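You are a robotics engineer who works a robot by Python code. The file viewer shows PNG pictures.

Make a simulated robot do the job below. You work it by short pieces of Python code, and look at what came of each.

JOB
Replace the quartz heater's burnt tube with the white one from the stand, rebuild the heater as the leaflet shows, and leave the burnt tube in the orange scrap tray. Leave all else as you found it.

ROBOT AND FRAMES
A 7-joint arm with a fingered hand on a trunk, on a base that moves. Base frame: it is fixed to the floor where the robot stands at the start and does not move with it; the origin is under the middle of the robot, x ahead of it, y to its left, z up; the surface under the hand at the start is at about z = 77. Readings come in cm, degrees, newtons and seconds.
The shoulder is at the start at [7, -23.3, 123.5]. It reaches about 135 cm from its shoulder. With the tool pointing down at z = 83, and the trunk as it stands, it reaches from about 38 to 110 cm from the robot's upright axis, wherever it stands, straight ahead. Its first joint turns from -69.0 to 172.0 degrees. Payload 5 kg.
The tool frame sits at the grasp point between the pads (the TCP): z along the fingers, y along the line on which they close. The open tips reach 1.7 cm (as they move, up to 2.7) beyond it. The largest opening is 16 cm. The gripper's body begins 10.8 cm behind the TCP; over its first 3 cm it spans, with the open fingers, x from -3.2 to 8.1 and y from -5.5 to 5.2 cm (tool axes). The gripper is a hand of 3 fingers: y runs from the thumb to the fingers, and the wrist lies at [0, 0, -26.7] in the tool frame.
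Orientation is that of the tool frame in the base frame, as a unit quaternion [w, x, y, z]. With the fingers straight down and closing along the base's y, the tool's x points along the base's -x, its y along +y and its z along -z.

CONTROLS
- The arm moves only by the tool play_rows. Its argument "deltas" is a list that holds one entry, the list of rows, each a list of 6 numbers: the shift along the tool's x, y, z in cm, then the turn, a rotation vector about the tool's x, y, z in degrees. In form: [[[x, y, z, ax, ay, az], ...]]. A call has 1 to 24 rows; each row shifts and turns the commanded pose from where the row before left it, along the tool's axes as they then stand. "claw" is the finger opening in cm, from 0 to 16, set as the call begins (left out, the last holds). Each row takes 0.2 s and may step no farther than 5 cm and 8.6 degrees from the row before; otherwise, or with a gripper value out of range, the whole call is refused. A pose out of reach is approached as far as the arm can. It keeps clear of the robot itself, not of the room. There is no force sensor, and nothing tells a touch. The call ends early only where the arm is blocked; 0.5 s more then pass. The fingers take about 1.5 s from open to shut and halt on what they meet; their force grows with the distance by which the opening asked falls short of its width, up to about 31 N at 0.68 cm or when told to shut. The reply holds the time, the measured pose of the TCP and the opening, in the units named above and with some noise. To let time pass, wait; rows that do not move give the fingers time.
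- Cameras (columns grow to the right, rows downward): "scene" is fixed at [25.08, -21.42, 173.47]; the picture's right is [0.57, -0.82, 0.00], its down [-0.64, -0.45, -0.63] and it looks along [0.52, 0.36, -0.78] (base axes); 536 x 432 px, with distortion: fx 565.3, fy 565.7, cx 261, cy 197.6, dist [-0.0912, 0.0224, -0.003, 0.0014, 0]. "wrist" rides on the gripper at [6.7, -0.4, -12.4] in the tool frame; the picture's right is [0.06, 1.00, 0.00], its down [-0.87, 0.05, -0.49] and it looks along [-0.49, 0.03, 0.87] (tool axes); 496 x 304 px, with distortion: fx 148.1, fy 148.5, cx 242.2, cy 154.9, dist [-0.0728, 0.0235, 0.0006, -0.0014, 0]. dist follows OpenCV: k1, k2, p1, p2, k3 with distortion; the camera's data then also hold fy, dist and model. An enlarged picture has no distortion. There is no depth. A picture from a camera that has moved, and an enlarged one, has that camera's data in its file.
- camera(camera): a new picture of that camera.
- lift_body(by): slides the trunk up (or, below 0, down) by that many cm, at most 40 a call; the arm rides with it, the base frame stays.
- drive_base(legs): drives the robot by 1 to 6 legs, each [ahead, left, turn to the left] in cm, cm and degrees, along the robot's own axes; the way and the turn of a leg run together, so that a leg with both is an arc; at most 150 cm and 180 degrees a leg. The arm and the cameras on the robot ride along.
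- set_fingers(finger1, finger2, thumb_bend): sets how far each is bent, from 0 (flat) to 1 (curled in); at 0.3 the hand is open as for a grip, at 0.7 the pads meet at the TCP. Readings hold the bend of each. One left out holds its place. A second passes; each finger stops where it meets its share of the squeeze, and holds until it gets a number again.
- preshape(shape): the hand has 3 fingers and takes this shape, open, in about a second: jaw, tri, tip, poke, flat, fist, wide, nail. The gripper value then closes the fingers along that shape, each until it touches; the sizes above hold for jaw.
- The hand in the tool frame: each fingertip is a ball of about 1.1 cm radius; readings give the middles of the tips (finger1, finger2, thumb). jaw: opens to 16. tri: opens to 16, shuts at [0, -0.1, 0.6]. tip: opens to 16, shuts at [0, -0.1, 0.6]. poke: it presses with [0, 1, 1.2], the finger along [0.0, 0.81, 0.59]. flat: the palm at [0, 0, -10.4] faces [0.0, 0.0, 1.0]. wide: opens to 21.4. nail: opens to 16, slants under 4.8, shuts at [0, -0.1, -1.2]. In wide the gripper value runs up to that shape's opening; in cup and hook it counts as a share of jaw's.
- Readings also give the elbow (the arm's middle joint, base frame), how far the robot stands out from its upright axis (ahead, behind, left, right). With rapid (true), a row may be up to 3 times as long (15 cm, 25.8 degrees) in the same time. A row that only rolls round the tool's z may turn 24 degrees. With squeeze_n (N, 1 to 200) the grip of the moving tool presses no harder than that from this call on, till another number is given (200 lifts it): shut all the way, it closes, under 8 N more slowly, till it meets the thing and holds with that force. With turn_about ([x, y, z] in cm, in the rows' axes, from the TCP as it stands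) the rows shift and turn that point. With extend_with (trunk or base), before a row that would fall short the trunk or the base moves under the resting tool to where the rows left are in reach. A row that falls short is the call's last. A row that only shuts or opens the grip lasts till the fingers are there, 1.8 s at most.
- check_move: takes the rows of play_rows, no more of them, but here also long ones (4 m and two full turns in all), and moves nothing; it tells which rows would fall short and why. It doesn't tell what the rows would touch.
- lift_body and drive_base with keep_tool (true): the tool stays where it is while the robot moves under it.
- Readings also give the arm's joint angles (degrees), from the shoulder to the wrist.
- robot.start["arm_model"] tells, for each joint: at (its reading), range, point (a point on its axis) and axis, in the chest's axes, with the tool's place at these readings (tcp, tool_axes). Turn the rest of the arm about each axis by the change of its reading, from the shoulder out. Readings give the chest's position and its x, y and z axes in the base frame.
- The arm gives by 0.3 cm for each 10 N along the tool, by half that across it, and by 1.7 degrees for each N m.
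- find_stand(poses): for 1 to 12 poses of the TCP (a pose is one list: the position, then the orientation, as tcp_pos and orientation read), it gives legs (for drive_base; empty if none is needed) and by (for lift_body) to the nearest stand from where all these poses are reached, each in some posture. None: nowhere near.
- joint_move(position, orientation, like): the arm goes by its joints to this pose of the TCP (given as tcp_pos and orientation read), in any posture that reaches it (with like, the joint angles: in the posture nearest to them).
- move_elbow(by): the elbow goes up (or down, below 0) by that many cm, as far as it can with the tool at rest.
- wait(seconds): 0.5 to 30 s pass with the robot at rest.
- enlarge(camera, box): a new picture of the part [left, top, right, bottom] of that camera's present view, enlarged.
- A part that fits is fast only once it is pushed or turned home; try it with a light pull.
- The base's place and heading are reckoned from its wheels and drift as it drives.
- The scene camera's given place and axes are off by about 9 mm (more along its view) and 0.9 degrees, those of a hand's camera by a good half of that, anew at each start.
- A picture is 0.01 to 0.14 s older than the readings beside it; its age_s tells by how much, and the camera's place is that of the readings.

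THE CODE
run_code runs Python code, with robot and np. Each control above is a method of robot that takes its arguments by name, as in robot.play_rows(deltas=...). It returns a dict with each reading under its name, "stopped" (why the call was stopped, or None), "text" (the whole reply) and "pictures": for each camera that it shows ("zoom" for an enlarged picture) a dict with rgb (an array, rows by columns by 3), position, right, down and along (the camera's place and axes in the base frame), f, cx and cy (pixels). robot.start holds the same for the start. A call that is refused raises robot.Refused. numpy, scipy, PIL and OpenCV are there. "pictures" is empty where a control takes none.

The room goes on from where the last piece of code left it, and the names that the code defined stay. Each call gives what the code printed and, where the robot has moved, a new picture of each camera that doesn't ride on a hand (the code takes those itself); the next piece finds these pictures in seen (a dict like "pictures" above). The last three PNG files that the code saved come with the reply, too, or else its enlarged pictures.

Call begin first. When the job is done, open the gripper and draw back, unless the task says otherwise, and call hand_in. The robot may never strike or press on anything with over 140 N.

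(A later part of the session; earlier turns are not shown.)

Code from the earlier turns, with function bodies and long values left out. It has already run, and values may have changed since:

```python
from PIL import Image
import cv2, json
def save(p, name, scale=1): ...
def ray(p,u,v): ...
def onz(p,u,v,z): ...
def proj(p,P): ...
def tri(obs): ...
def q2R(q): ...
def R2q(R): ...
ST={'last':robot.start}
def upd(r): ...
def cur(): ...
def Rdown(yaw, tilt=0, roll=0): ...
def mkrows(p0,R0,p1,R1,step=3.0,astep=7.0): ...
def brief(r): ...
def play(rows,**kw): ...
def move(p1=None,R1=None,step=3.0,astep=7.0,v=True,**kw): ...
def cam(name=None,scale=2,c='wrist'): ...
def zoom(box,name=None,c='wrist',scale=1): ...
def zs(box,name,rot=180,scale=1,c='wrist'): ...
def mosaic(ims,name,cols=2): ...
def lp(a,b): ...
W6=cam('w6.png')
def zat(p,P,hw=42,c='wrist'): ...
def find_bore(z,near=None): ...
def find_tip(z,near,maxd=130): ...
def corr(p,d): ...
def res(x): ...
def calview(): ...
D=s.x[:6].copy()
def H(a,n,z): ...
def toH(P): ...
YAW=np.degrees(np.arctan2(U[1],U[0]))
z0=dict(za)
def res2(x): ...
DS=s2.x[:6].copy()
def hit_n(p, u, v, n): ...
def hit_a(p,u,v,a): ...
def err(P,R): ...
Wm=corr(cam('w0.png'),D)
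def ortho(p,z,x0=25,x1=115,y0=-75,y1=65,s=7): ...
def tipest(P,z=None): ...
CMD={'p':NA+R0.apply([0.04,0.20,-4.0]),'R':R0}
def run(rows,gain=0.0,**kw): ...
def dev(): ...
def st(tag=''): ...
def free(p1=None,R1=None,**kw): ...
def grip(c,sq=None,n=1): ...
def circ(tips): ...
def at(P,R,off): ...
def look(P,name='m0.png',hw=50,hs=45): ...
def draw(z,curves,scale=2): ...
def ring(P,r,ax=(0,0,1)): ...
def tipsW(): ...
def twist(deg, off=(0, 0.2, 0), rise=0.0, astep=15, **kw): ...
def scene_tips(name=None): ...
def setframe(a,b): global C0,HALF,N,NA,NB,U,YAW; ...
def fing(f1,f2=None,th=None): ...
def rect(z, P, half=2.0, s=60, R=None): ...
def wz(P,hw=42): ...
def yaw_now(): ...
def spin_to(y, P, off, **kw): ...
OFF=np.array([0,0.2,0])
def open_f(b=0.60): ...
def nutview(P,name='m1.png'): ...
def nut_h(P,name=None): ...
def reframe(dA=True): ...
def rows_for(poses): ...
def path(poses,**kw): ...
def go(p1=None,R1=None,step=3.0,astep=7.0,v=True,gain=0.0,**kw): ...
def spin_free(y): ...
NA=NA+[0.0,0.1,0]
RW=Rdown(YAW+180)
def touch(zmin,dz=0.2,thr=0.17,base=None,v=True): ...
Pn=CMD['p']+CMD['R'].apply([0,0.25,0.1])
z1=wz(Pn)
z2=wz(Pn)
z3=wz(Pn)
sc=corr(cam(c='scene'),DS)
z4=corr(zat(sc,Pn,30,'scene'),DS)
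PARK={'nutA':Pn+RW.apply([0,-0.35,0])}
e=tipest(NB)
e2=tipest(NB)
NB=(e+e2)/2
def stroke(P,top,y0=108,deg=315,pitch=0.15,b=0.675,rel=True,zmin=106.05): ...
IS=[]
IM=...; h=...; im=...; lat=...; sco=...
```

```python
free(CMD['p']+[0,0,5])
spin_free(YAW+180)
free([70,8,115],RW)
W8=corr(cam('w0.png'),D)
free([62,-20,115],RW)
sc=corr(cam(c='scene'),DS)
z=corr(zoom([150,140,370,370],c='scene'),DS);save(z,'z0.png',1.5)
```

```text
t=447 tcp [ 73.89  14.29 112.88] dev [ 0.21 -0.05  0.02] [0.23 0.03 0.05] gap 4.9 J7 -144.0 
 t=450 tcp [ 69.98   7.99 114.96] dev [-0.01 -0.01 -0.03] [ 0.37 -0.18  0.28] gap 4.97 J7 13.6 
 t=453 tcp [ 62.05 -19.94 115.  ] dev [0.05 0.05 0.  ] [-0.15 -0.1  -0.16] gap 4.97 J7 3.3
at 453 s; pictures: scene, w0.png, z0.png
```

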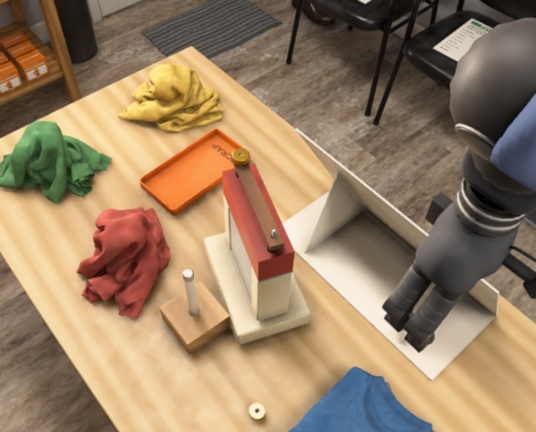

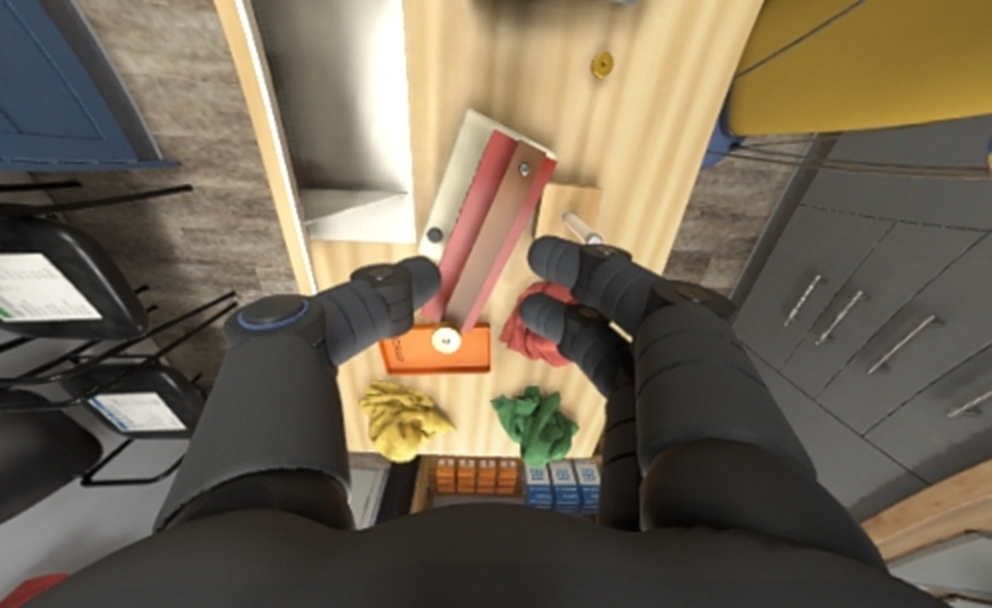

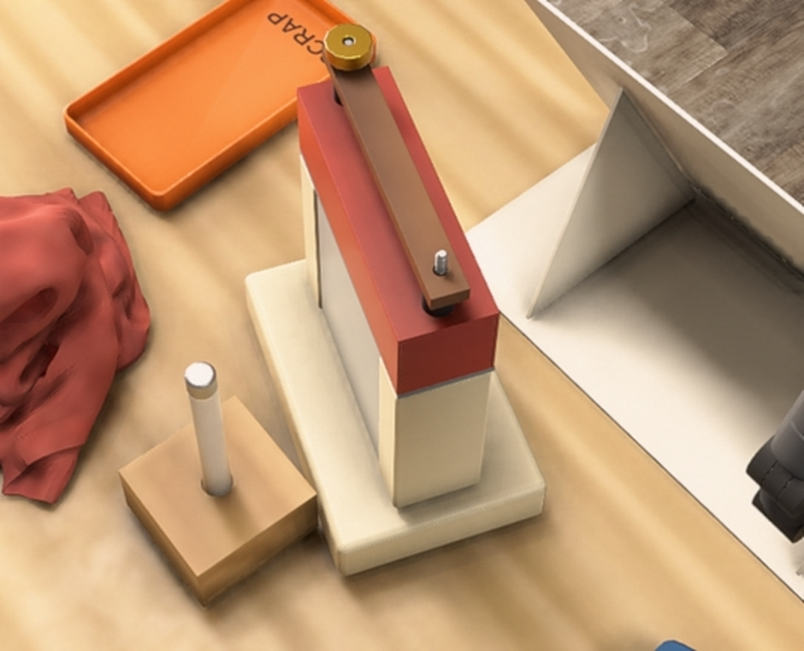

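```python
ORIG=dict(A=np.array([69.54,-0.66,105.61]),B=np.array([73.49,14.38,105.61]))
a=onz(z,441/1.5,252/1.5,105.61);b=onz(z,348.5/1.5,42/1.5,105.61)
print(a,b,np.linalg.norm(a-b))
a2=onz(W8,523.5/2,170/2,105.61);b2=onz(W8,445/2,341/2,105.61);print(a2,b2)
setframe(a,b)
print('orig centre',(ORIG['A']+ORIG['B'])/2)
print('tube top now',tri([(z,200.5/1.5,376/1.5),(W8,595/2,239/2)]))
Wm2=Wm;print('tube top before',tri([(corr(z0,DS),141,248),(Wm,493.5/2,359.5/2),(W6c:=corr(W6,D),445/2,373/2)]))
```

```text
[ 66.33   4.31 105.61] [ 75.42  16.84 105.61] 15.48797820861667
[ 66.32   4.26 105.61] [ 75.44  17.01 105.61]
frame [70.88 10.57  0.  ] 54.02106827352331 7.743989104308335
orig centre [ 71.52   6.86 105.61]
tube top now (array([58.07, 14.54, 94.5 ]), [0.15, 0.15])
tube top before (array([58.79, 14.37, 94.27]), [0.11, 0.06, 0.12])
at 453 s; pictures: none, as the robot has not moved
```

```python
setframe((a+a2)/2,(b+b2)/2)
R1=Rdown(YAW+180)
free(H(0,0,112),R1,claw=9,squeeze_n=20)
go(H(0,0,98.7),step=2)
look(H(0,0,100),'m0.png',hw=90,hs=90)
r=grip(0,20)
p0=CMD['p'].copy();p1=np.r_[71.52,6.86,p0[2]];y0=YAW+180;y1=75.28+180
for f in (0.25,0.5):
    go(p0+(p1-p0)*f,Rdown(y0+(y1-y0)*f),step=0.25,astep=1.3);print(ST['last']['fingertips'])
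cam('w0.png')
```

```text
frame [70.88 10.6   0.  ] 54.21256355273533 7.78957377977112
 t=456 tcp [ 70.96  10.68 111.79] dev [ 0.07  0.07 -0.17] [-0.06 -0.02  0.08] gap 8.9 J7 34.1 
 t=457 tcp [70.7  10.64 98.75] dev [-0.18  0.03  0.05] [-0.06 -0.02  0.23] gap 8.9 J7 38.0 
grip 0 gap 5.33 tips [[1.54, 3.71, 0.66], [-1.45, 3.71, 0.6], [-0.06, -3.73, 0.37]] dev [-0.16  0.    0.01]
 t=461 tcp [71.01 10.15 98.82] dev [-0.02  0.48  0.11] [ 0.14 -0.09 -0.81] gap 5.34 J7 33.3 
[[1.47, 4.01, 0.6], [-1.52, 3.74, 0.59], [0.04, -3.59, 0.41]]
 t=462 tcp [71.1   9.18 98.89] dev [-0.1   0.45  0.18] [ 0.51  0.42 -0.61] gap 5.33 J7 27.6 
[[1.47, 4.01, 0.6], [-1.52, 3.74, 0.59], [0.04, -3.59, 0.41]]
at 462 s; pictures: scene, m0.png, w0.png
```

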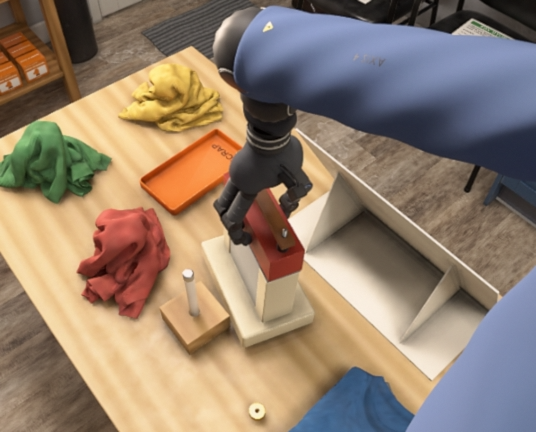

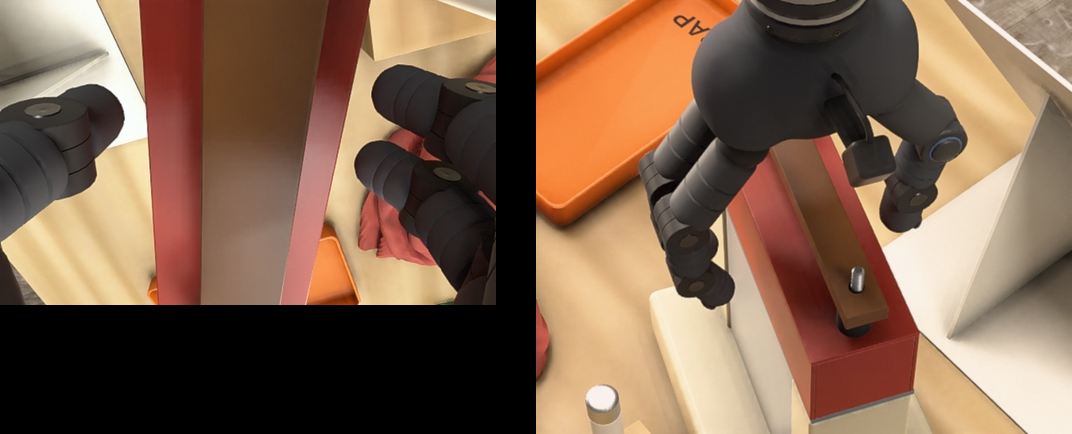

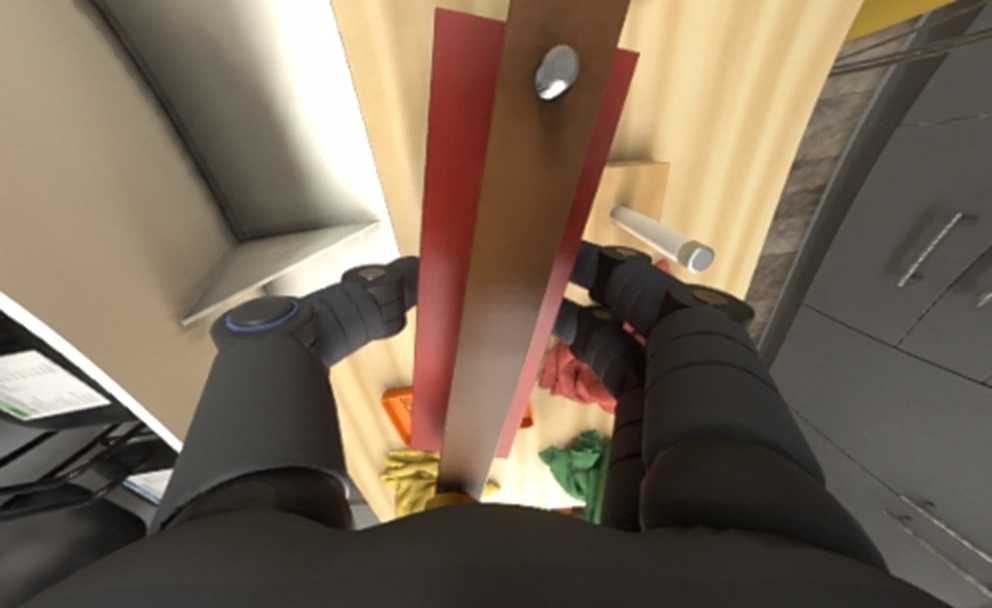

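```python
za_=corr(zoom([170,210,340,370],c='scene'),DS)
go(CMD['p']+[0,0.45,0],step=0.2)
r=grip(8)
zb_=corr(zoom([170,210,340,370],c='scene'),DS)
mosaic([za_['rgb'],zb_['rgb']],'m0.png')
```

```text
t=463 tcp [70.9   9.19 98.88] dev [-0.3   0.01  0.17] [ 0.29  0.55 -0.51] gap 5.32 J7 27.5 
grip 8 gap 8.13 tips [[1.37, 5.17, 0.57], [-1.47, 5.01, 0.58], [0.01, -5.17, 0.58]] dev [-0.07 -0.07  0.09]
at 465 s; pictures: scene, m0.png
```

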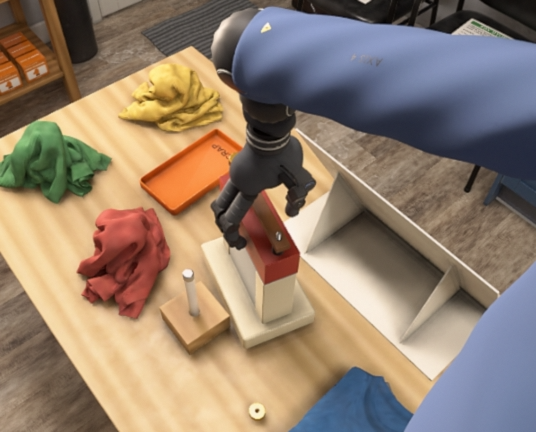

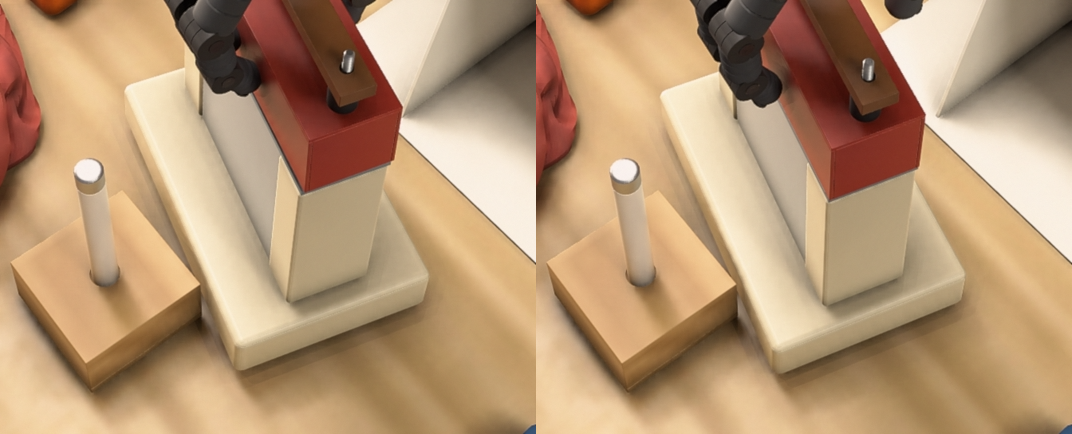

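```python
go(CMD['p']+[0,0,12],step=2)
free([71,10,113],Rdown(239))
p=corr(cam('w0.png'),D)
NAg=np.array([66.9,3.6,105.61]);NBg=np.array([75,16.6,105.61])
zA=corr(zat(p,NAg),D);zB=corr(zat(p,NBg),D)
free([62,-18,114],Rdown(239))
sc=corr(cam(c='scene'),DS);sA=corr(zat(sc,NAg,40,'scene'),DS);sB=corr(zat(sc,NBg,40,'scene'),DS)
mosaic([q['rgb'] for q in (zA,zB,sA,sB)],'m0.png')
print(find_tip(zB,proj(zB,NBg)),find_tip(sB,proj(sB,NBg)))
```

```text
t=466 tcp [ 71.1    9.07 110.61] dev [-0.1  -0.11 -0.1 ] [ 0.12  0.17 -0.1 ] gap 7.99 J7 24.0 
 t=468 tcp [ 70.9    9.94 113.12] dev [-0.09 -0.05  0.11] [-0.06  0.04  0.09] gap 7.99 J7 28.9 
 t=470 tcp [ 61.72 -17.97 114.02] dev [-0.24  0.03  0.01] [-0.13 -0.01  0.16] gap 7.99 J7 20.8 
None [254.11 230.25]
at 470 s; pictures: scene, w0.png, m0.png
```

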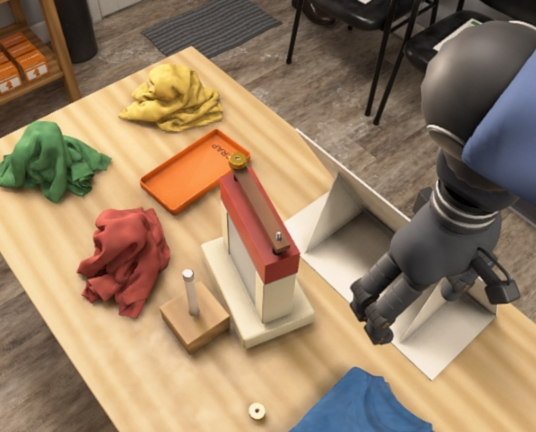

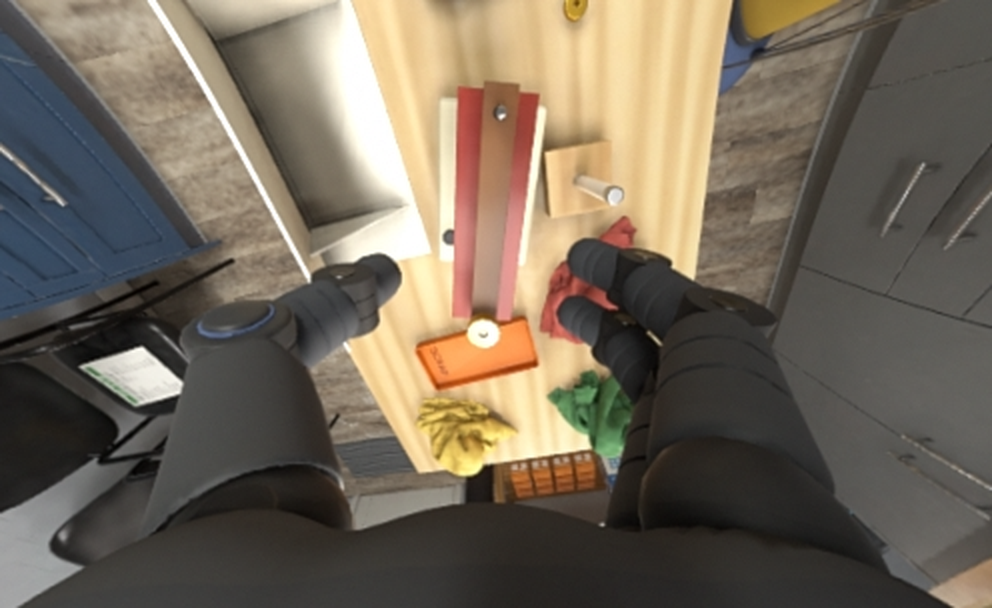

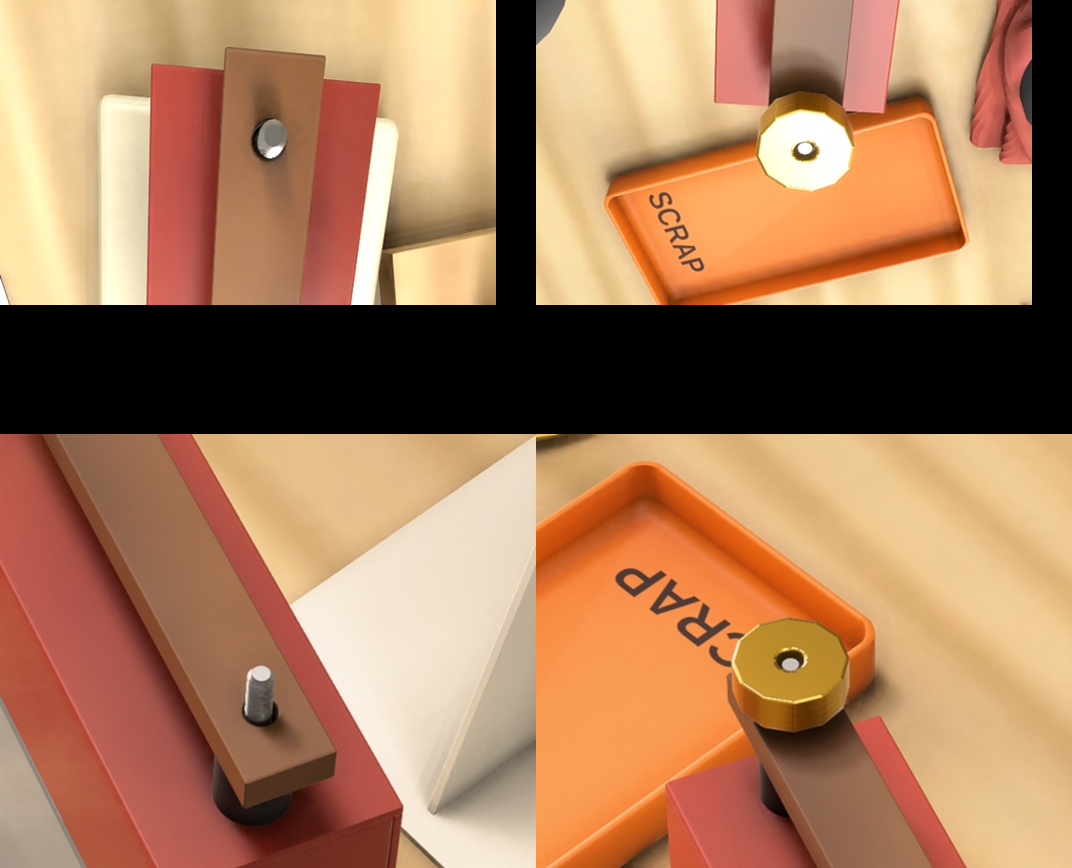

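```python
a=(onz(zA,272,134.5,105.61)+onz(sA,260.5,240,105.61))/2;b=(onz(zB,268.5,149,105.61)+onz(sB,254.1,230.2,105.61))/2
print(onz(zA,272,134.5,105.61),onz(sA,260.5,240,105.61),onz(zB,268.5,149,105.61),onz(sB,254.1,230.2,105.61))
setframe(a,b)
def bore(im,s=60,r0=0.2,r1=0.29,r2=0.45,r3=0.75,win=1.0):
    g=im.astype('float32').mean(2);g=np.log(g+20)
    n=int(r3*s)+1;t=np.arange(-n,n+1)/s;X,Y=np.meshgrid(t,t);Rr=np.hypot(X,Y)
    k1=((Rr>r0)&(Rr<r1)).astype('float32');k2=((Rr>r2)&(Rr<r3)).astype('float32')
    sc=cv2.filter2D(g,-1,k2/k2.sum()-k1/k1.sum())
    c=g.shape[0]//2;w=int(win*s);sub=sc[c-w:c+w,c-w:c+w];i,j=np.unravel_index(sub.argmax(),sub.shape)
    return np.array([(j-w)/s,(i-w)/s]),float(sub.max())
def nut_in_hand(top):
    # bore position in the tool frame, and the top view
    p,R=cur();c=p+R.apply(OFF);c[2]=top
    im=rect(wz(c),c,R=R);d,sco=bore(im)
    cv2.circle(im,(int(120+d[0]*60),int(120+d[1]*60)),18,(255,0,255),1)
    return np.array([OFF[0]-d[1],OFF[1]+d[0]]),sco,im
class Abort(Exception): pass
def stroke(P,top,y0=108,deg=315,pitch=0.15,b=0.68,rel=True,zmin=106.25,chunk=35,lim=0.33,dz=0.1):
    zt=max(top+dz,zmin)
    open_f()
    if abs(yaw_now()-y0)>5:
        go([CMD['p'][0],CMD['p'][1],zt+0.8],v=False);spin_free(y0)
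    free(at([P[0],P[1],zt+0.3],Rdown(y0),OFF),Rdown(y0),v=False,step=1.5)
    go(at([P[0],P[1],zt],Rdown(y0),OFF),v=False)
    c,sco,im=nut_in_hand(top);print('before',c,round(sco,2))
    if np.linalg.norm(c-OFF[:2])>0.35 or sco<0.25: IM.append(im);raise Abort('not centred')
    if np.linalg.norm(c-OFF[:2])>0.12:
        go(CMD['p']+CMD['R'].apply(np.r_[(c-OFF[:2])*0.7,0]),v=False)
    fing(b)
    n=int(round(abs(deg)/chunk))
    for i in range(n):
        r=twist(deg/n,OFF,rise=pitch*deg/n/360,astep=7)
        c,sco,im=nut_in_hand(top+pitch*deg*(i+1)/n/360);T=np.array(r['fingertips'])[:,1];d=dev()[0]
        print('  ',i,c,round(sco,2),T,d)
        if i%3==2: IM.append(im)
        if np.linalg.norm(c-OFF[:2])>lim or sco<0.25 or np.abs(d).max()>0.4 or r['stopped']:
            IM.append(im);open_f();raise Abort('drift')
    if rel: open_f()
free([NB[0],NB[1],111],Rdown(239),claw=5,squeeze_n=12)
IM=[]
try:
    stroke(NB,105.75)
except Abort as e: print('ABORT',e)
h,lat,sco,im=nut_h(NB);print('h',h,lat,sco)
mosaic(IM+[im[100:330,150:390]],'m0.png',4)
```

```text
[ 66.29   3.49 105.61] [ 66.32   3.42 105.61] [ 74.4   16.79 105.61] [ 74.45  16.69 105.61]
frame [70.36 10.1   0.  ] 58.5573825896436 7.788551114317324
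 t=474 tcp [ 74.44  16.91 110.96] dev [ 0.01  0.15 -0.03] [-0.16  0.08 -0.08] gap 4.96 J7 26.9 
before [0.15 0.22] 0.84
fing [0.65, 0.65, 0.67] [[1.47, 1.96, 0.7], [-1.53, 1.98, 0.86], [0.05, -1.8, 0.61]] gap 2.75 dev [-0.21 -0.05  0.02] (array([-0.04,  0.38]), np.float64(1.0842275094131404))
   0 [0.1  0.32] 0.7 [ 1.82  1.88 -1.96] [ 0.05 -0.2  -0.1 ]
   1 [-0.1   0.18] 0.71 [ 1.88  1.94 -1.96] [-0.01 -0.16 -0.03]
   2 [0.25 0.33] 1.15 [ 1.88  1.91 -1.96] [ 0.18 -0.13 -0.08]
   3 [0.22 0.02] 1.06 [ 1.88  1.91 -1.96] [ 0.03 -0.04 -0.01]
   4 [0.3  0.22] 1.06 [ 1.88  1.91 -1.96] [ 0.05  0.05 -0.01]
   5 [0.15 0.33] 0.88 [ 1.88  1.87 -1.96] [ 0.1  0.1 -0. ]
   6 [0.28 0.33] 0.72 [ 1.88  1.87 -1.96] [-0.03  0.01 -0.01]
   7 [0.25 0.27] 0.76 [ 1.88  1.91 -1.96] [-0.13  0.01 -0.07]
   8 [0.08 0.37] 1.17 [ 2.01  1.91 -1.95] [-0.06  0.   -0.01]
h 0.30000000000000004 2.7755575615628914e-17 0.9862837153640799
at 495 s; pictures: scene, m0.png
```

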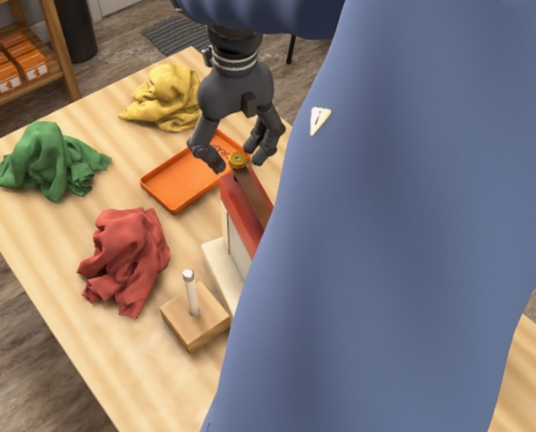

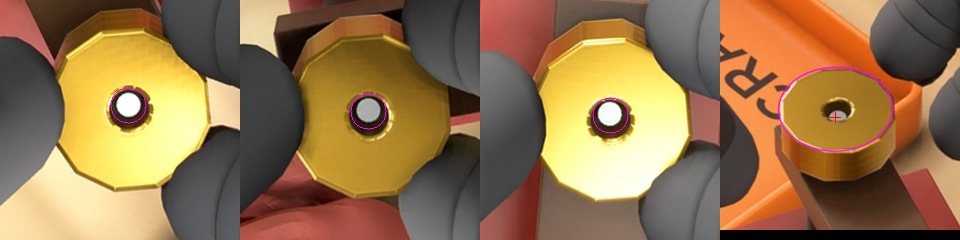

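```python
IM=[]
try:
    for k in range(3):
        h0=h
        stroke(NB,NB[2]+h,lim=0.42,b=0.683)
        h,lat,sco,im=nut_h(NB);print('h',h,lat,sco);IM.append(im[100:330,150:390])
        if sco<0.9 or h-h0<0.04: break
except Abort as e: print('ABORT',e)
mosaic(IM,'m0.png',4)
```

```text
before [0.08 0.2 ] 0.76
fing [0.65, 0.66, 0.67] [[1.49, 2.04, 0.8], [-1.52, 1.91, 0.7], [-0.03, -1.98, 0.58]] gap 2.81 dev [-0.04 -0.01  0.08] (array([0.06, 0.28]), np.float64(1.1657889706522604))
   0 [0.03 0.3 ] 0.65 [ 2.04  1.76 -1.98] [-0.12 -0.11 -0.02]
   1 [0.3  0.33] 0.6 [ 2.04  1.76 -1.98] [ 0.09 -0.16  0.04]
   2 [0.07 0.22] 1.06 [ 2.04  1.85 -1.98] [ 0.08 -0.05  0.09]
   3 [0.17 0.12] 1.0 [ 1.93  1.87 -1.98] [ 0.07  0.03 -0.01]
   4 [0.15 0.18] 0.97 [ 1.93  1.87 -1.98] [0.03 0.04 0.03]
   5 [0.2  0.13] 0.76 [ 1.93  1.87 -2.08] [-0.01 -0.   -0.03]
   6 [0.32 0.47] 0.65 [ 1.93  1.87 -2.08] [-0.07  0.15  0.1 ]
   7 [0.23 0.42] 0.65 [ 1.93  1.67 -1.96] [-0.12  0.1   0.05]
   8 [0.08 0.25] 1.06 [ 1.93  1.67 -1.96] [-0.01  0.03 -0.02]
h 0.3800000000000001 0.040000000000000036 0.9932010290334435
before [0.18 0.23] 0.65
fing [0.65, 0.65, 0.67] [[1.56, 1.95, 0.83], [-1.43, 2.05, 0.79], [-0.01, -1.99, 0.59]] gap 2.7 dev [-0.12 -0.06 -0.01] (array([0.01, 0.29]), np.float64(1.1758329713414386))
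   0 [-0.13  0.22] 0.63 [ 1.84  1.93 -1.99] [-0.08 -0.09 -0.07]
   1 [-0.03  0.17] 0.57 [ 1.84  1.93 -1.99] [-0.2  -0.18 -0.11]
   2 [0.15 0.23] 0.97 [ 1.84  1.93 -1.99] [-0.02 -0.19 -0.1 ]
   3 [0.17 0.2 ] 0.98 [ 1.84  1.93 -1.99] [ 0.01 -0.21  0.08]
   4 [0.15 0.28] 0.92 [ 1.77  1.93 -1.99] [ 0.17 -0.13 -0.01]
   5 [0.05 0.22] 0.69 [ 1.77  1.93 -1.99] [ 0.16 -0.1  -0.01]
   6 [0.03 0.37] 0.67 [ 1.77  1.93 -1.99] [0.03 0.06 0.06]
   7 [0.13 0.37] 0.6 [ 1.77  1.93 -1.99] [-0.    0.14 -0.01]
   8 [-0.22  0.3 ] 1.01 [ 1.77  1.93 -1.99] [0.02 0.16 0.01]
h 0.4600000000000001 2.7755575615628914e-17 0.9931078845800404
before [0.18 0.17] 0.61
fing [0.65, 0.65, 0.67] [[1.5, 2.02, 0.7], [-1.5, 2.0, 0.75], [0.01, -2.05, 0.62]] gap 2.7 dev [-0.02 -0.09 -0.08] (array([0.01, 0.26]), np.float64(1.2071229948817144))
   0 [0.07 0.15] 0.59 [ 1.9   2.   -2.05] [ 0.01 -0.14 -0.15]
   1 [-0.08  0.35] 0.56 [ 1.9   2.   -2.06] [-0.08 -0.3  -0.09]
   2 [0.1  0.13] 0.92 [ 1.9   1.95 -2.06] [ 0.08 -0.13 -0.  ]
   3 [0.12 0.13] 0.94 [ 1.9   1.95 -2.06] [ 0.12 -0.    0.08]
   4 [0.37 0.23] 0.89 [ 1.91  1.95 -2.06] [ 0.13  0.08 -0.05]
   5 [0.07 0.28] 0.62 [ 1.91  2.   -2.06] [ 0.22 -0.1  -0.1 ]
   6 [0.17 0.38] 0.58 [ 1.91  2.   -1.91] [ 0.08 -0.01 -0.01]
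   7 [0.17 0.27] 0.73 [ 2.03  2.   -1.91] [-0.   -0.05 -0.13]
   8 [0.15 0.55] 1.07 [ 2.03  2.   -1.91] [-0.12 -0.11  0.07]
h 0.5000000000000001 0.08000000000000002 0.9755671902268761
at 559 s; pictures: scene, m0.png
```

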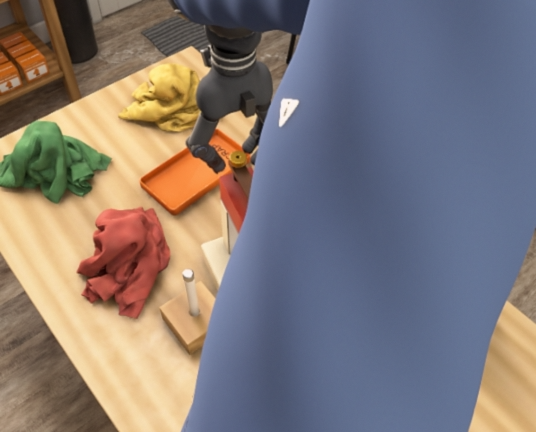

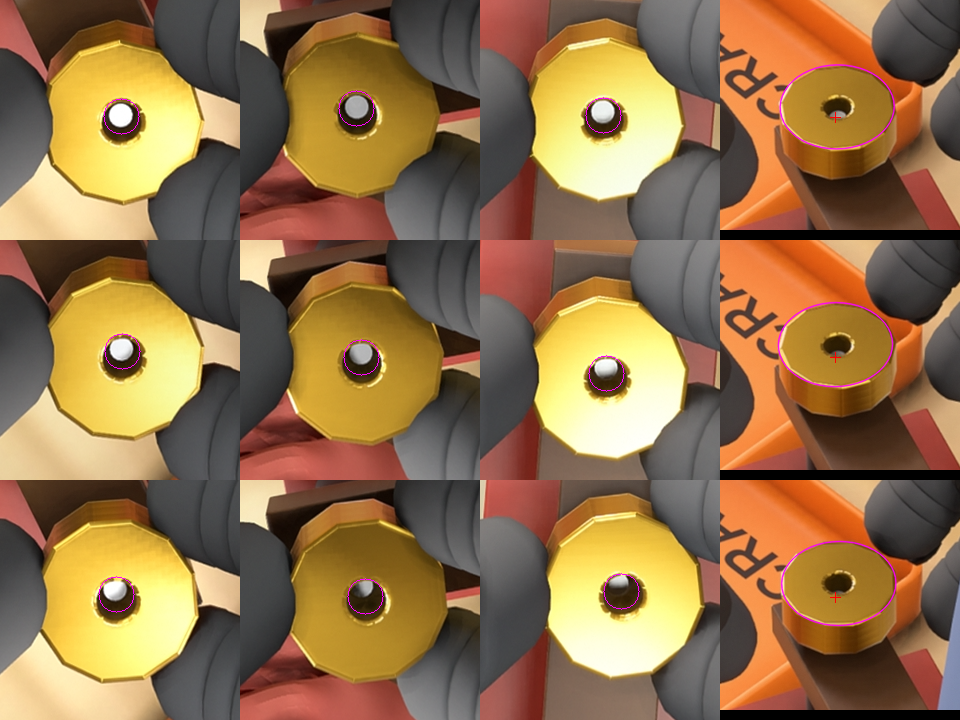

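```python
IM=[]
try:
    stroke(NB,NB[2]+0.55,deg=147,lim=0.45,b=0.683,rel=False)
    for k in range(4):
        go(CMD['p']+[0,0,0.2]);c,sco,im=nut_in_hand(cur()[0][2]-0.1);IM.append(im);print(c,ST['last']['fingertips'])
        if dev()[0][2]<-0.25: break
except Abort as e: print('ABORT',e)
mosaic(IM,'m0.png',4);print(ST['last']['text'])
```

```text
before [0.17 0.18] 0.61
fing [0.65, 0.65, 0.67] [[1.49, 1.9, 0.7], [-1.49, 1.95, 0.79], [-0.02, -2.04, 0.66]] gap 2.65 dev [-0.07 -0.08 -0.01] (array([-0.03,  0.22]), np.float64(1.1626508228650132))
   0 [-0.02  0.2 ] 0.53 [ 1.73  1.92 -2.01] [ 0.01  0.04 -0.13]
   1 [0.07 0.05] 0.54 [ 1.73  1.92 -2.01] [ 0.02  0.04 -0.13]
   2 [-0.02  0.3 ] 1.05 [ 1.73  1.92 -2.01] [ 0.04 -0.18 -0.09]
   3 [0.03 0.05] 1.01 [ 1.73  1.92 -2.01] [-0.   -0.02 -0.15]
 t=573 tcp [ 74.6   16.74 106.37] dev [ 0.03 -0.08 -0.17] [-0.13  0.15  0.28] gap 2.57 J7 23.1 
[-0.15  0.2 ] [[1.48, 1.73, 0.73], [-1.49, 1.92, 0.78], [-0.08, -2.01, 0.49]]
 t=574 tcp [ 74.6   16.72 106.77] dev [ 0.03 -0.1   0.03] [-0.13  0.15  0.28] gap 2.57 J7 23.0 
[0.   0.28] [[1.48, 1.73, 0.73], [-1.49, 1.92, 0.78], [-0.08, -2.01, 0.49]]
 t=575 tcp [ 74.59  16.67 106.86] dev [ 0.02 -0.15 -0.08] [-0.13  0.15  0.28] gap 2.51 J7 23.0 
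[-0.12  0.18] [[1.48, 1.73, 0.73], [-1.49, 1.92, 0.78], [-0.08, -2.01, 0.49]]
 t=575 tcp [ 74.66  16.77 107.1 ] dev [ 0.09 -0.05 -0.04] [-0.13  0.15  0.28] gap 2.51 J7 22.9 
[0.07 0.15] [[1.48, 1.73, 0.73], [-1.49, 1.92, 0.78], [-0.08, -2.01, 0.49]]
time: 575.1
tcp_pos: [74.66, 16.77, 107.1]
orientation: [-0.002, -0.609, 0.793, 0.0]
finger_gap: 2.51
shape: fingers
bend: [0.66, 0.65, 0.66]
fingertips: [[1.48, 1.73, 0.73], [-1.49, 1.92, 0.78], [-0.08, -2.01, 0.49]]
joint angles: [134.5, -4.3, -130.5, 92.2, -44.1, 42.6, 22.9]
elbow: [48.4, -16.2, 160.84]
joints allow a turn about the tool's z of: [160.0, -210.0]
trunk travel left (down, up): [-62.5, 31.5]
robot x, y, heading: [0.1, -0.07, 0.2]
stands out: [82.1, 28.0, 28.0, 31.0]
chest position: [0.65, -0.17, 123.36]
chest axes: [[1.0, 0.0, -0.0046], [0.0, 1.0, 0.0013], [0.0046, -0.0013, 1.0]]
at 575 s; pictures: scene, m0.png
```

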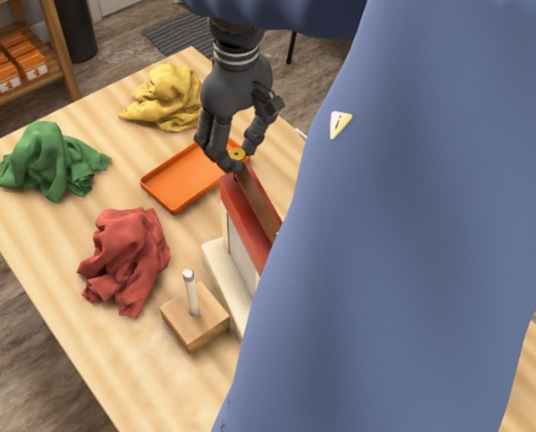

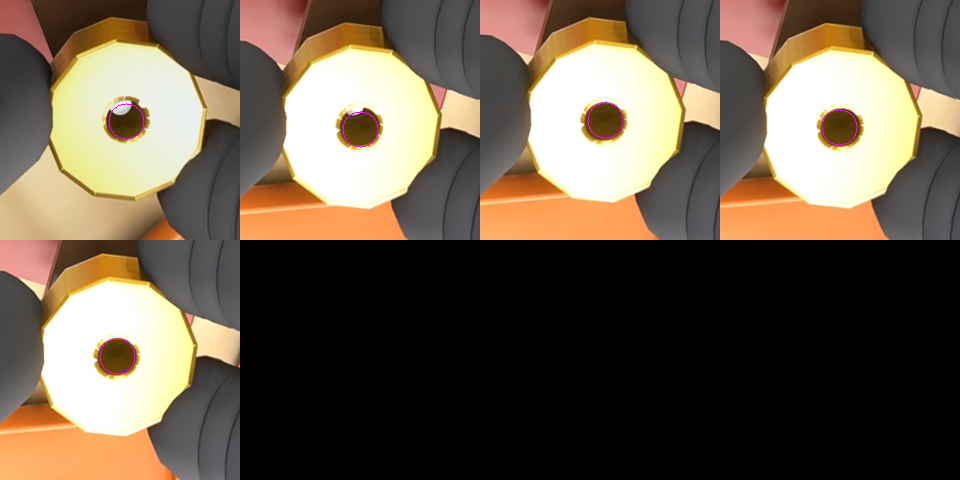

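```python
U0=(ORIG['B']-ORIG['A']);U0/=np.linalg.norm(U0);N0=np.array([U0[1],-U0[0],0]);C00=(ORIG['A']+ORIG['B'])/2*[1,1,0]
def Tb(a,n,z): return C00+a*U0+n*N0+np.array([0,0,z])
RT=Rdown(255.3)
go(CMD['p']+[0,0,1.5],step=0.5)
free(CMD['p']+[0,0,3])
r=upd(robot.move_elbow(by=-9));st();print(r['elbow'],r['joint angles'])
free(Tb(-10,-20,111),RT)
free(Tb(-10,-20,82),RT);print(ST['last']['joint angles'])
go(Tb(-10,-20,79.2),step=0.7)
Pn=CMD['p']+CMD['R'].apply([0,0.1,0.2]);PARK['nutB']=Pn
fing(0.645);open_f()
free(CMD['p']+[0,0,4]);z3=wz(Pn,70)
free(Tb(-10,-20,111),RT)
save(z3,'z0.png')
```

```text
t=576 tcp [ 74.6   16.88 108.67] dev [0.02 0.06 0.03] [0.03 0.13 0.03] gap 2.5 J7 23.2 
 t=577 tcp [ 74.69  16.87 111.69] dev [0.1  0.04 0.05] [ 0.02  0.11 -0.03] gap 2.5 J7 22.1 
 t=578 tcp [ 74.69  16.74 111.76] dev [ 0.1  -0.09  0.12] [ 0.09  0.02 -0.03] gap 2.49 J7 9.6 
[54.25, -21.61, 154.45] [124.9, 2.0, -111.0, 87.1, -72.2, 35.5, 9.6]
 t=581 tcp [ 49.45   2.34 110.72] dev [-0.15  0.06 -0.24] [ 0.04 -0.26  0.03] gap 2.48 J7 36.8 
 t=583 tcp [49.68  2.31 81.92] dev [ 0.04  0.03 -0.06] [-0.12  0.15  0.03] gap 2.51 J7 37.1 
[107.9, 13.2, -117.9, 130.1, -61.2, -1.1, 37.1]
 t=584 tcp [49.63  2.24 79.07] dev [-0.   -0.03 -0.13] [-0.05  0.06  0.03] gap 2.51 J7 36.3 
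fing [0.64, 0.64, 0.64] [[1.51, 2.34, 0.72], [-1.55, 2.36, 0.6], [0.01, -2.48, 0.46]] gap 3.5 dev [ 0.07  0.02 -0.05] (array([-0.03,  0.18]), np.float64(1.5575257874107549))
 t=587 tcp [49.52  2.35 83.17] dev [-0.1   0.07 -0.03] [ 0.01 -0.03  0.02] gap 4.89 J7 37.6 
 t=590 tcp [ 49.58   2.29 110.99] dev [-0.05  0.02 -0.01] [-0.05  0.05  0.02] gap 4.91 J7 36.6
at 590 s; pictures: scene, z0.png
```

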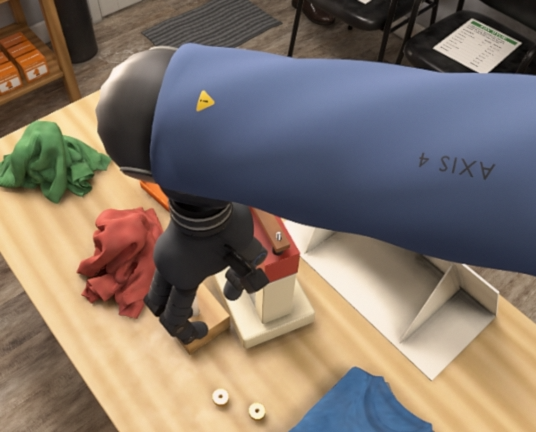

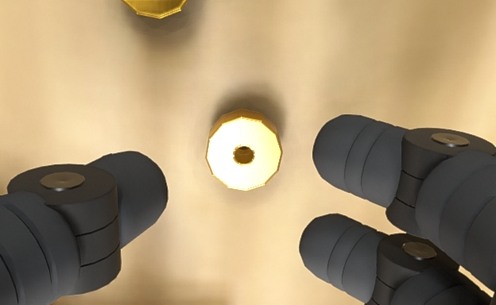

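```python
sc=corr(seen['scene'],DS)
nA=onz(sc,257,411,78.85);nB=onz(sc,220.5,397,78.85);print(nA,nB,PARK)
R1=Rdown(YAW+180)
free(H(0,0,111),R1,claw=5)
p=corr(cam(),D);zA=corr(zat(p,NA),D);zB=corr(zat(p,NB),D)
mosaic([draw(q,[(ring(P,0.185),(255,0,255))],1) for q,P in ((zA,NA),(zB,NB))],'m0.png')
go(H(0,0,104.25),step=1.5)
r=grip(0,10)
look(H(0,0,104),'m1.png',hw=80,hs=70)
```

```text
[50.77 -3.9  78.85] [49.18  2.39 78.85] {'nutA': array([51.04, -4.  , 79.03]), 'nutB': array([49.53,  2.29, 79.  ])}
 t=592 tcp [ 70.39   9.87 111.13] dev [ 0.02 -0.19  0.11] [-0.11  0.01 -0.01] gap 4.86 J7 30.2 
 t=594 tcp [ 70.41  10.   104.18] dev [ 0.04 -0.1  -0.07] [-0.11  0.01 -0.17] gap 4.86 J7 32.4 
grip 0 gap 1.88 tips [[1.55, 1.91, 0.72], [-1.57, 2.03, 0.56], [0.02, -1.95, 0.41]] dev [ 0.01 -0.09 -0.08]
at 595 s; pictures: scene, m0.png, m1.png
```

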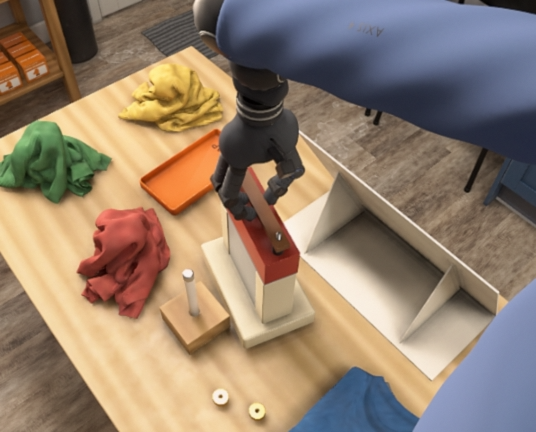

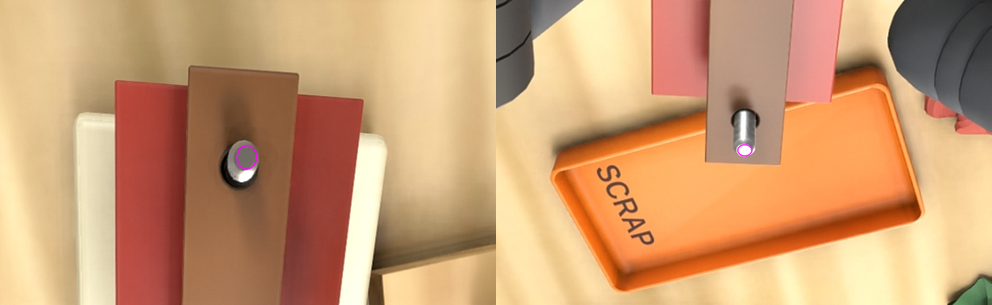

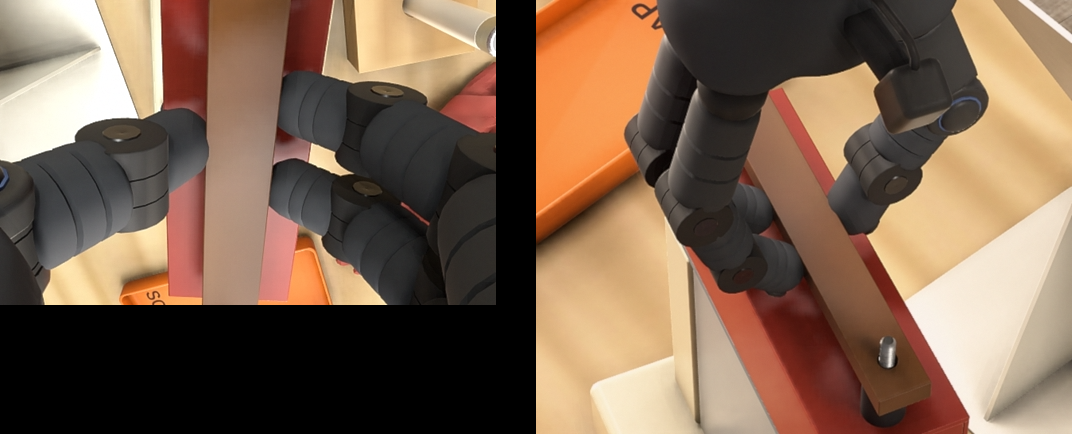

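```python
go(CMD['p']+[0,0,1.2],step=0.3)
go(CMD['p']+[0,0,2.0],step=0.4);print(ST['last']['fingertips'])
p=corr(cam('w0.png'),D);zc=cur()[0][2]-0.1
PA=np.r_[NA[:2],zc];PB=np.r_[NB[:2],zc]
zA=corr(zat(p,PA),D);zB=corr(zat(p,PB),D)
sc=corr(cam(c='scene'),DS);sA=corr(zat(sc,PA-[0,0,1.5],45,'scene'),DS)
mosaic([draw(q,[(ring(P,0.38),(255,0,255))],1) for q,P in ((zA,PA),(zB,PB),(sA,PA))],'m0.png')
```

```text
t=596 tcp [ 70.38  10.1  105.5 ] dev [ 0.01 -0.    0.05] [-0.06 -0.09 -0.17] gap 1.79 J7 32.1 
 t=598 tcp [ 70.25  10.04 107.5 ] dev [-0.12 -0.06  0.05] [-0.   -0.19 -0.17] gap 1.79 J7 31.6 
[[1.55, 1.91, 0.72], [-1.5, 1.84, 0.63], [-0.1, -2.11, 0.5]]
at 598 s; pictures: scene, w0.png, m0.png
```

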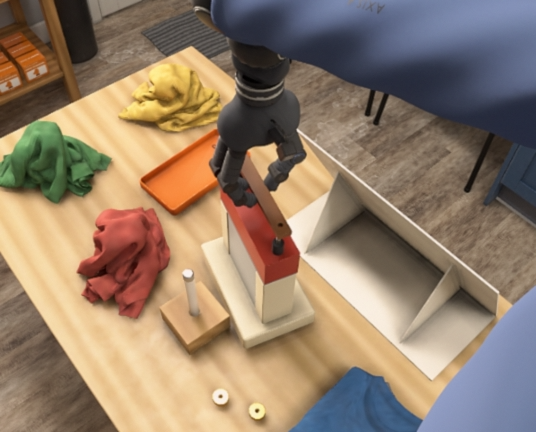

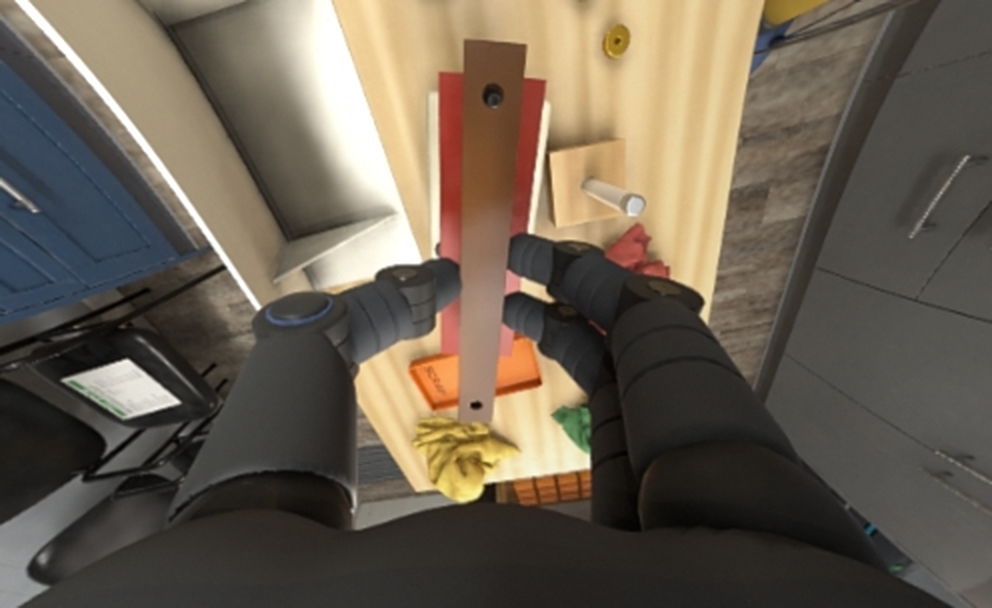

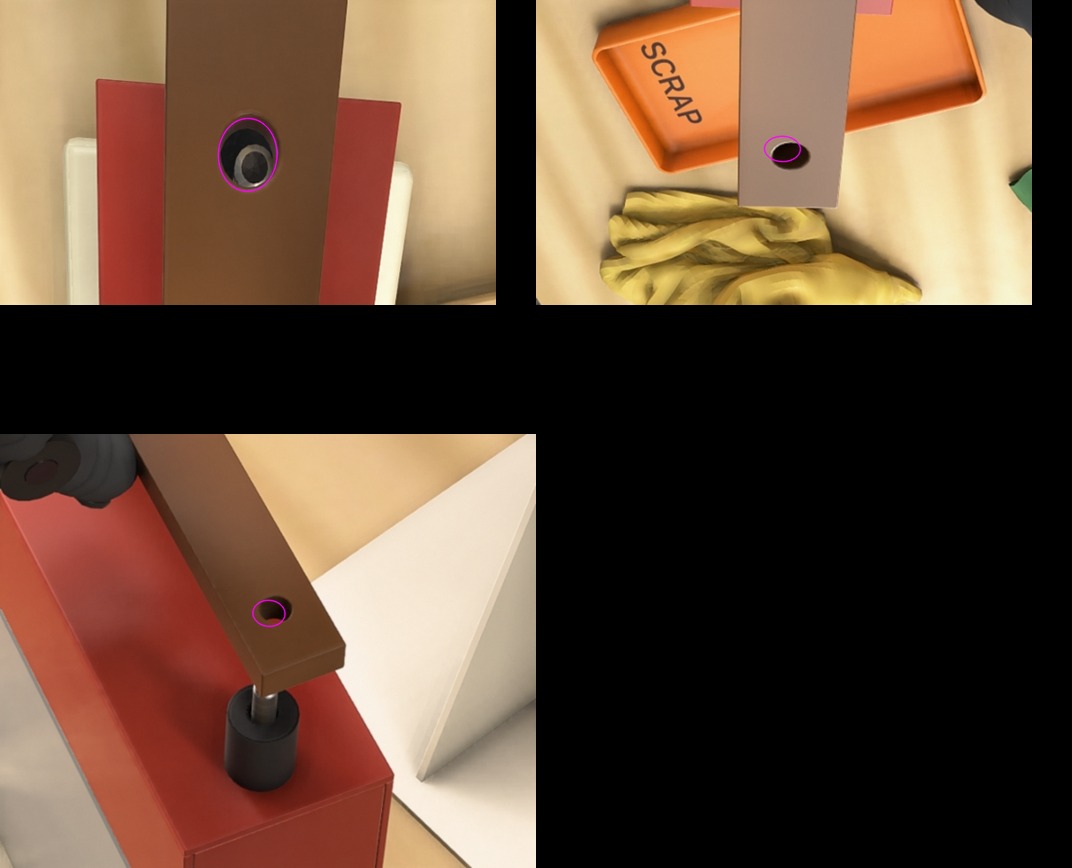

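```python
free(CMD['p']+[0,0,4])
nA,nB=PARK['nutA'].copy(),PARK['nutB'].copy();nA[2]=nB[2]=78.85
mid=(nA+nB)/2;yw=np.degrees(np.arctan2(*(nB-nA)[[1,0]]));RH=Rdown(yw+180);print(mid,yw)
free([52,0,111],Rdown(250),step=2)
free([mid[0],mid[1],108],RH,step=2)
free([mid[0],mid[1],84],RH,step=2)
p=corr(cam(),D)
im=draw(p,[(ring(nA,1.38),(255,0,255)),(ring(nB,1.38),(255,0,255))],2);Image.fromarray(im).save('w0.png')
```

```text
t=599 tcp [ 70.38  10.11 111.46] dev [0.01 0.   0.01] [-0.05 -0.08 -0.14] gap 1.79 J7 29.9 
[50.29 -0.85 78.85] 103.46481775743915
 t=602 tcp [ 52.     0.09 110.85] dev [ 0.    0.08 -0.12] [0.12 0.12 0.08] gap 1.79 J7 37.2 
 t=603 tcp [ 50.27  -0.92 107.98] dev [-0.01 -0.06 -0.02] [ 0.09  0.07 -0.2 ] gap 1.79 J7 6.9 
 t=606 tcp [50.41 -0.85 84.05] dev [0.1  0.   0.04] [ 0.    0.12 -0.44] gap 1.79 J7 7.0
at 606 s; pictures: scene, w0.png
```

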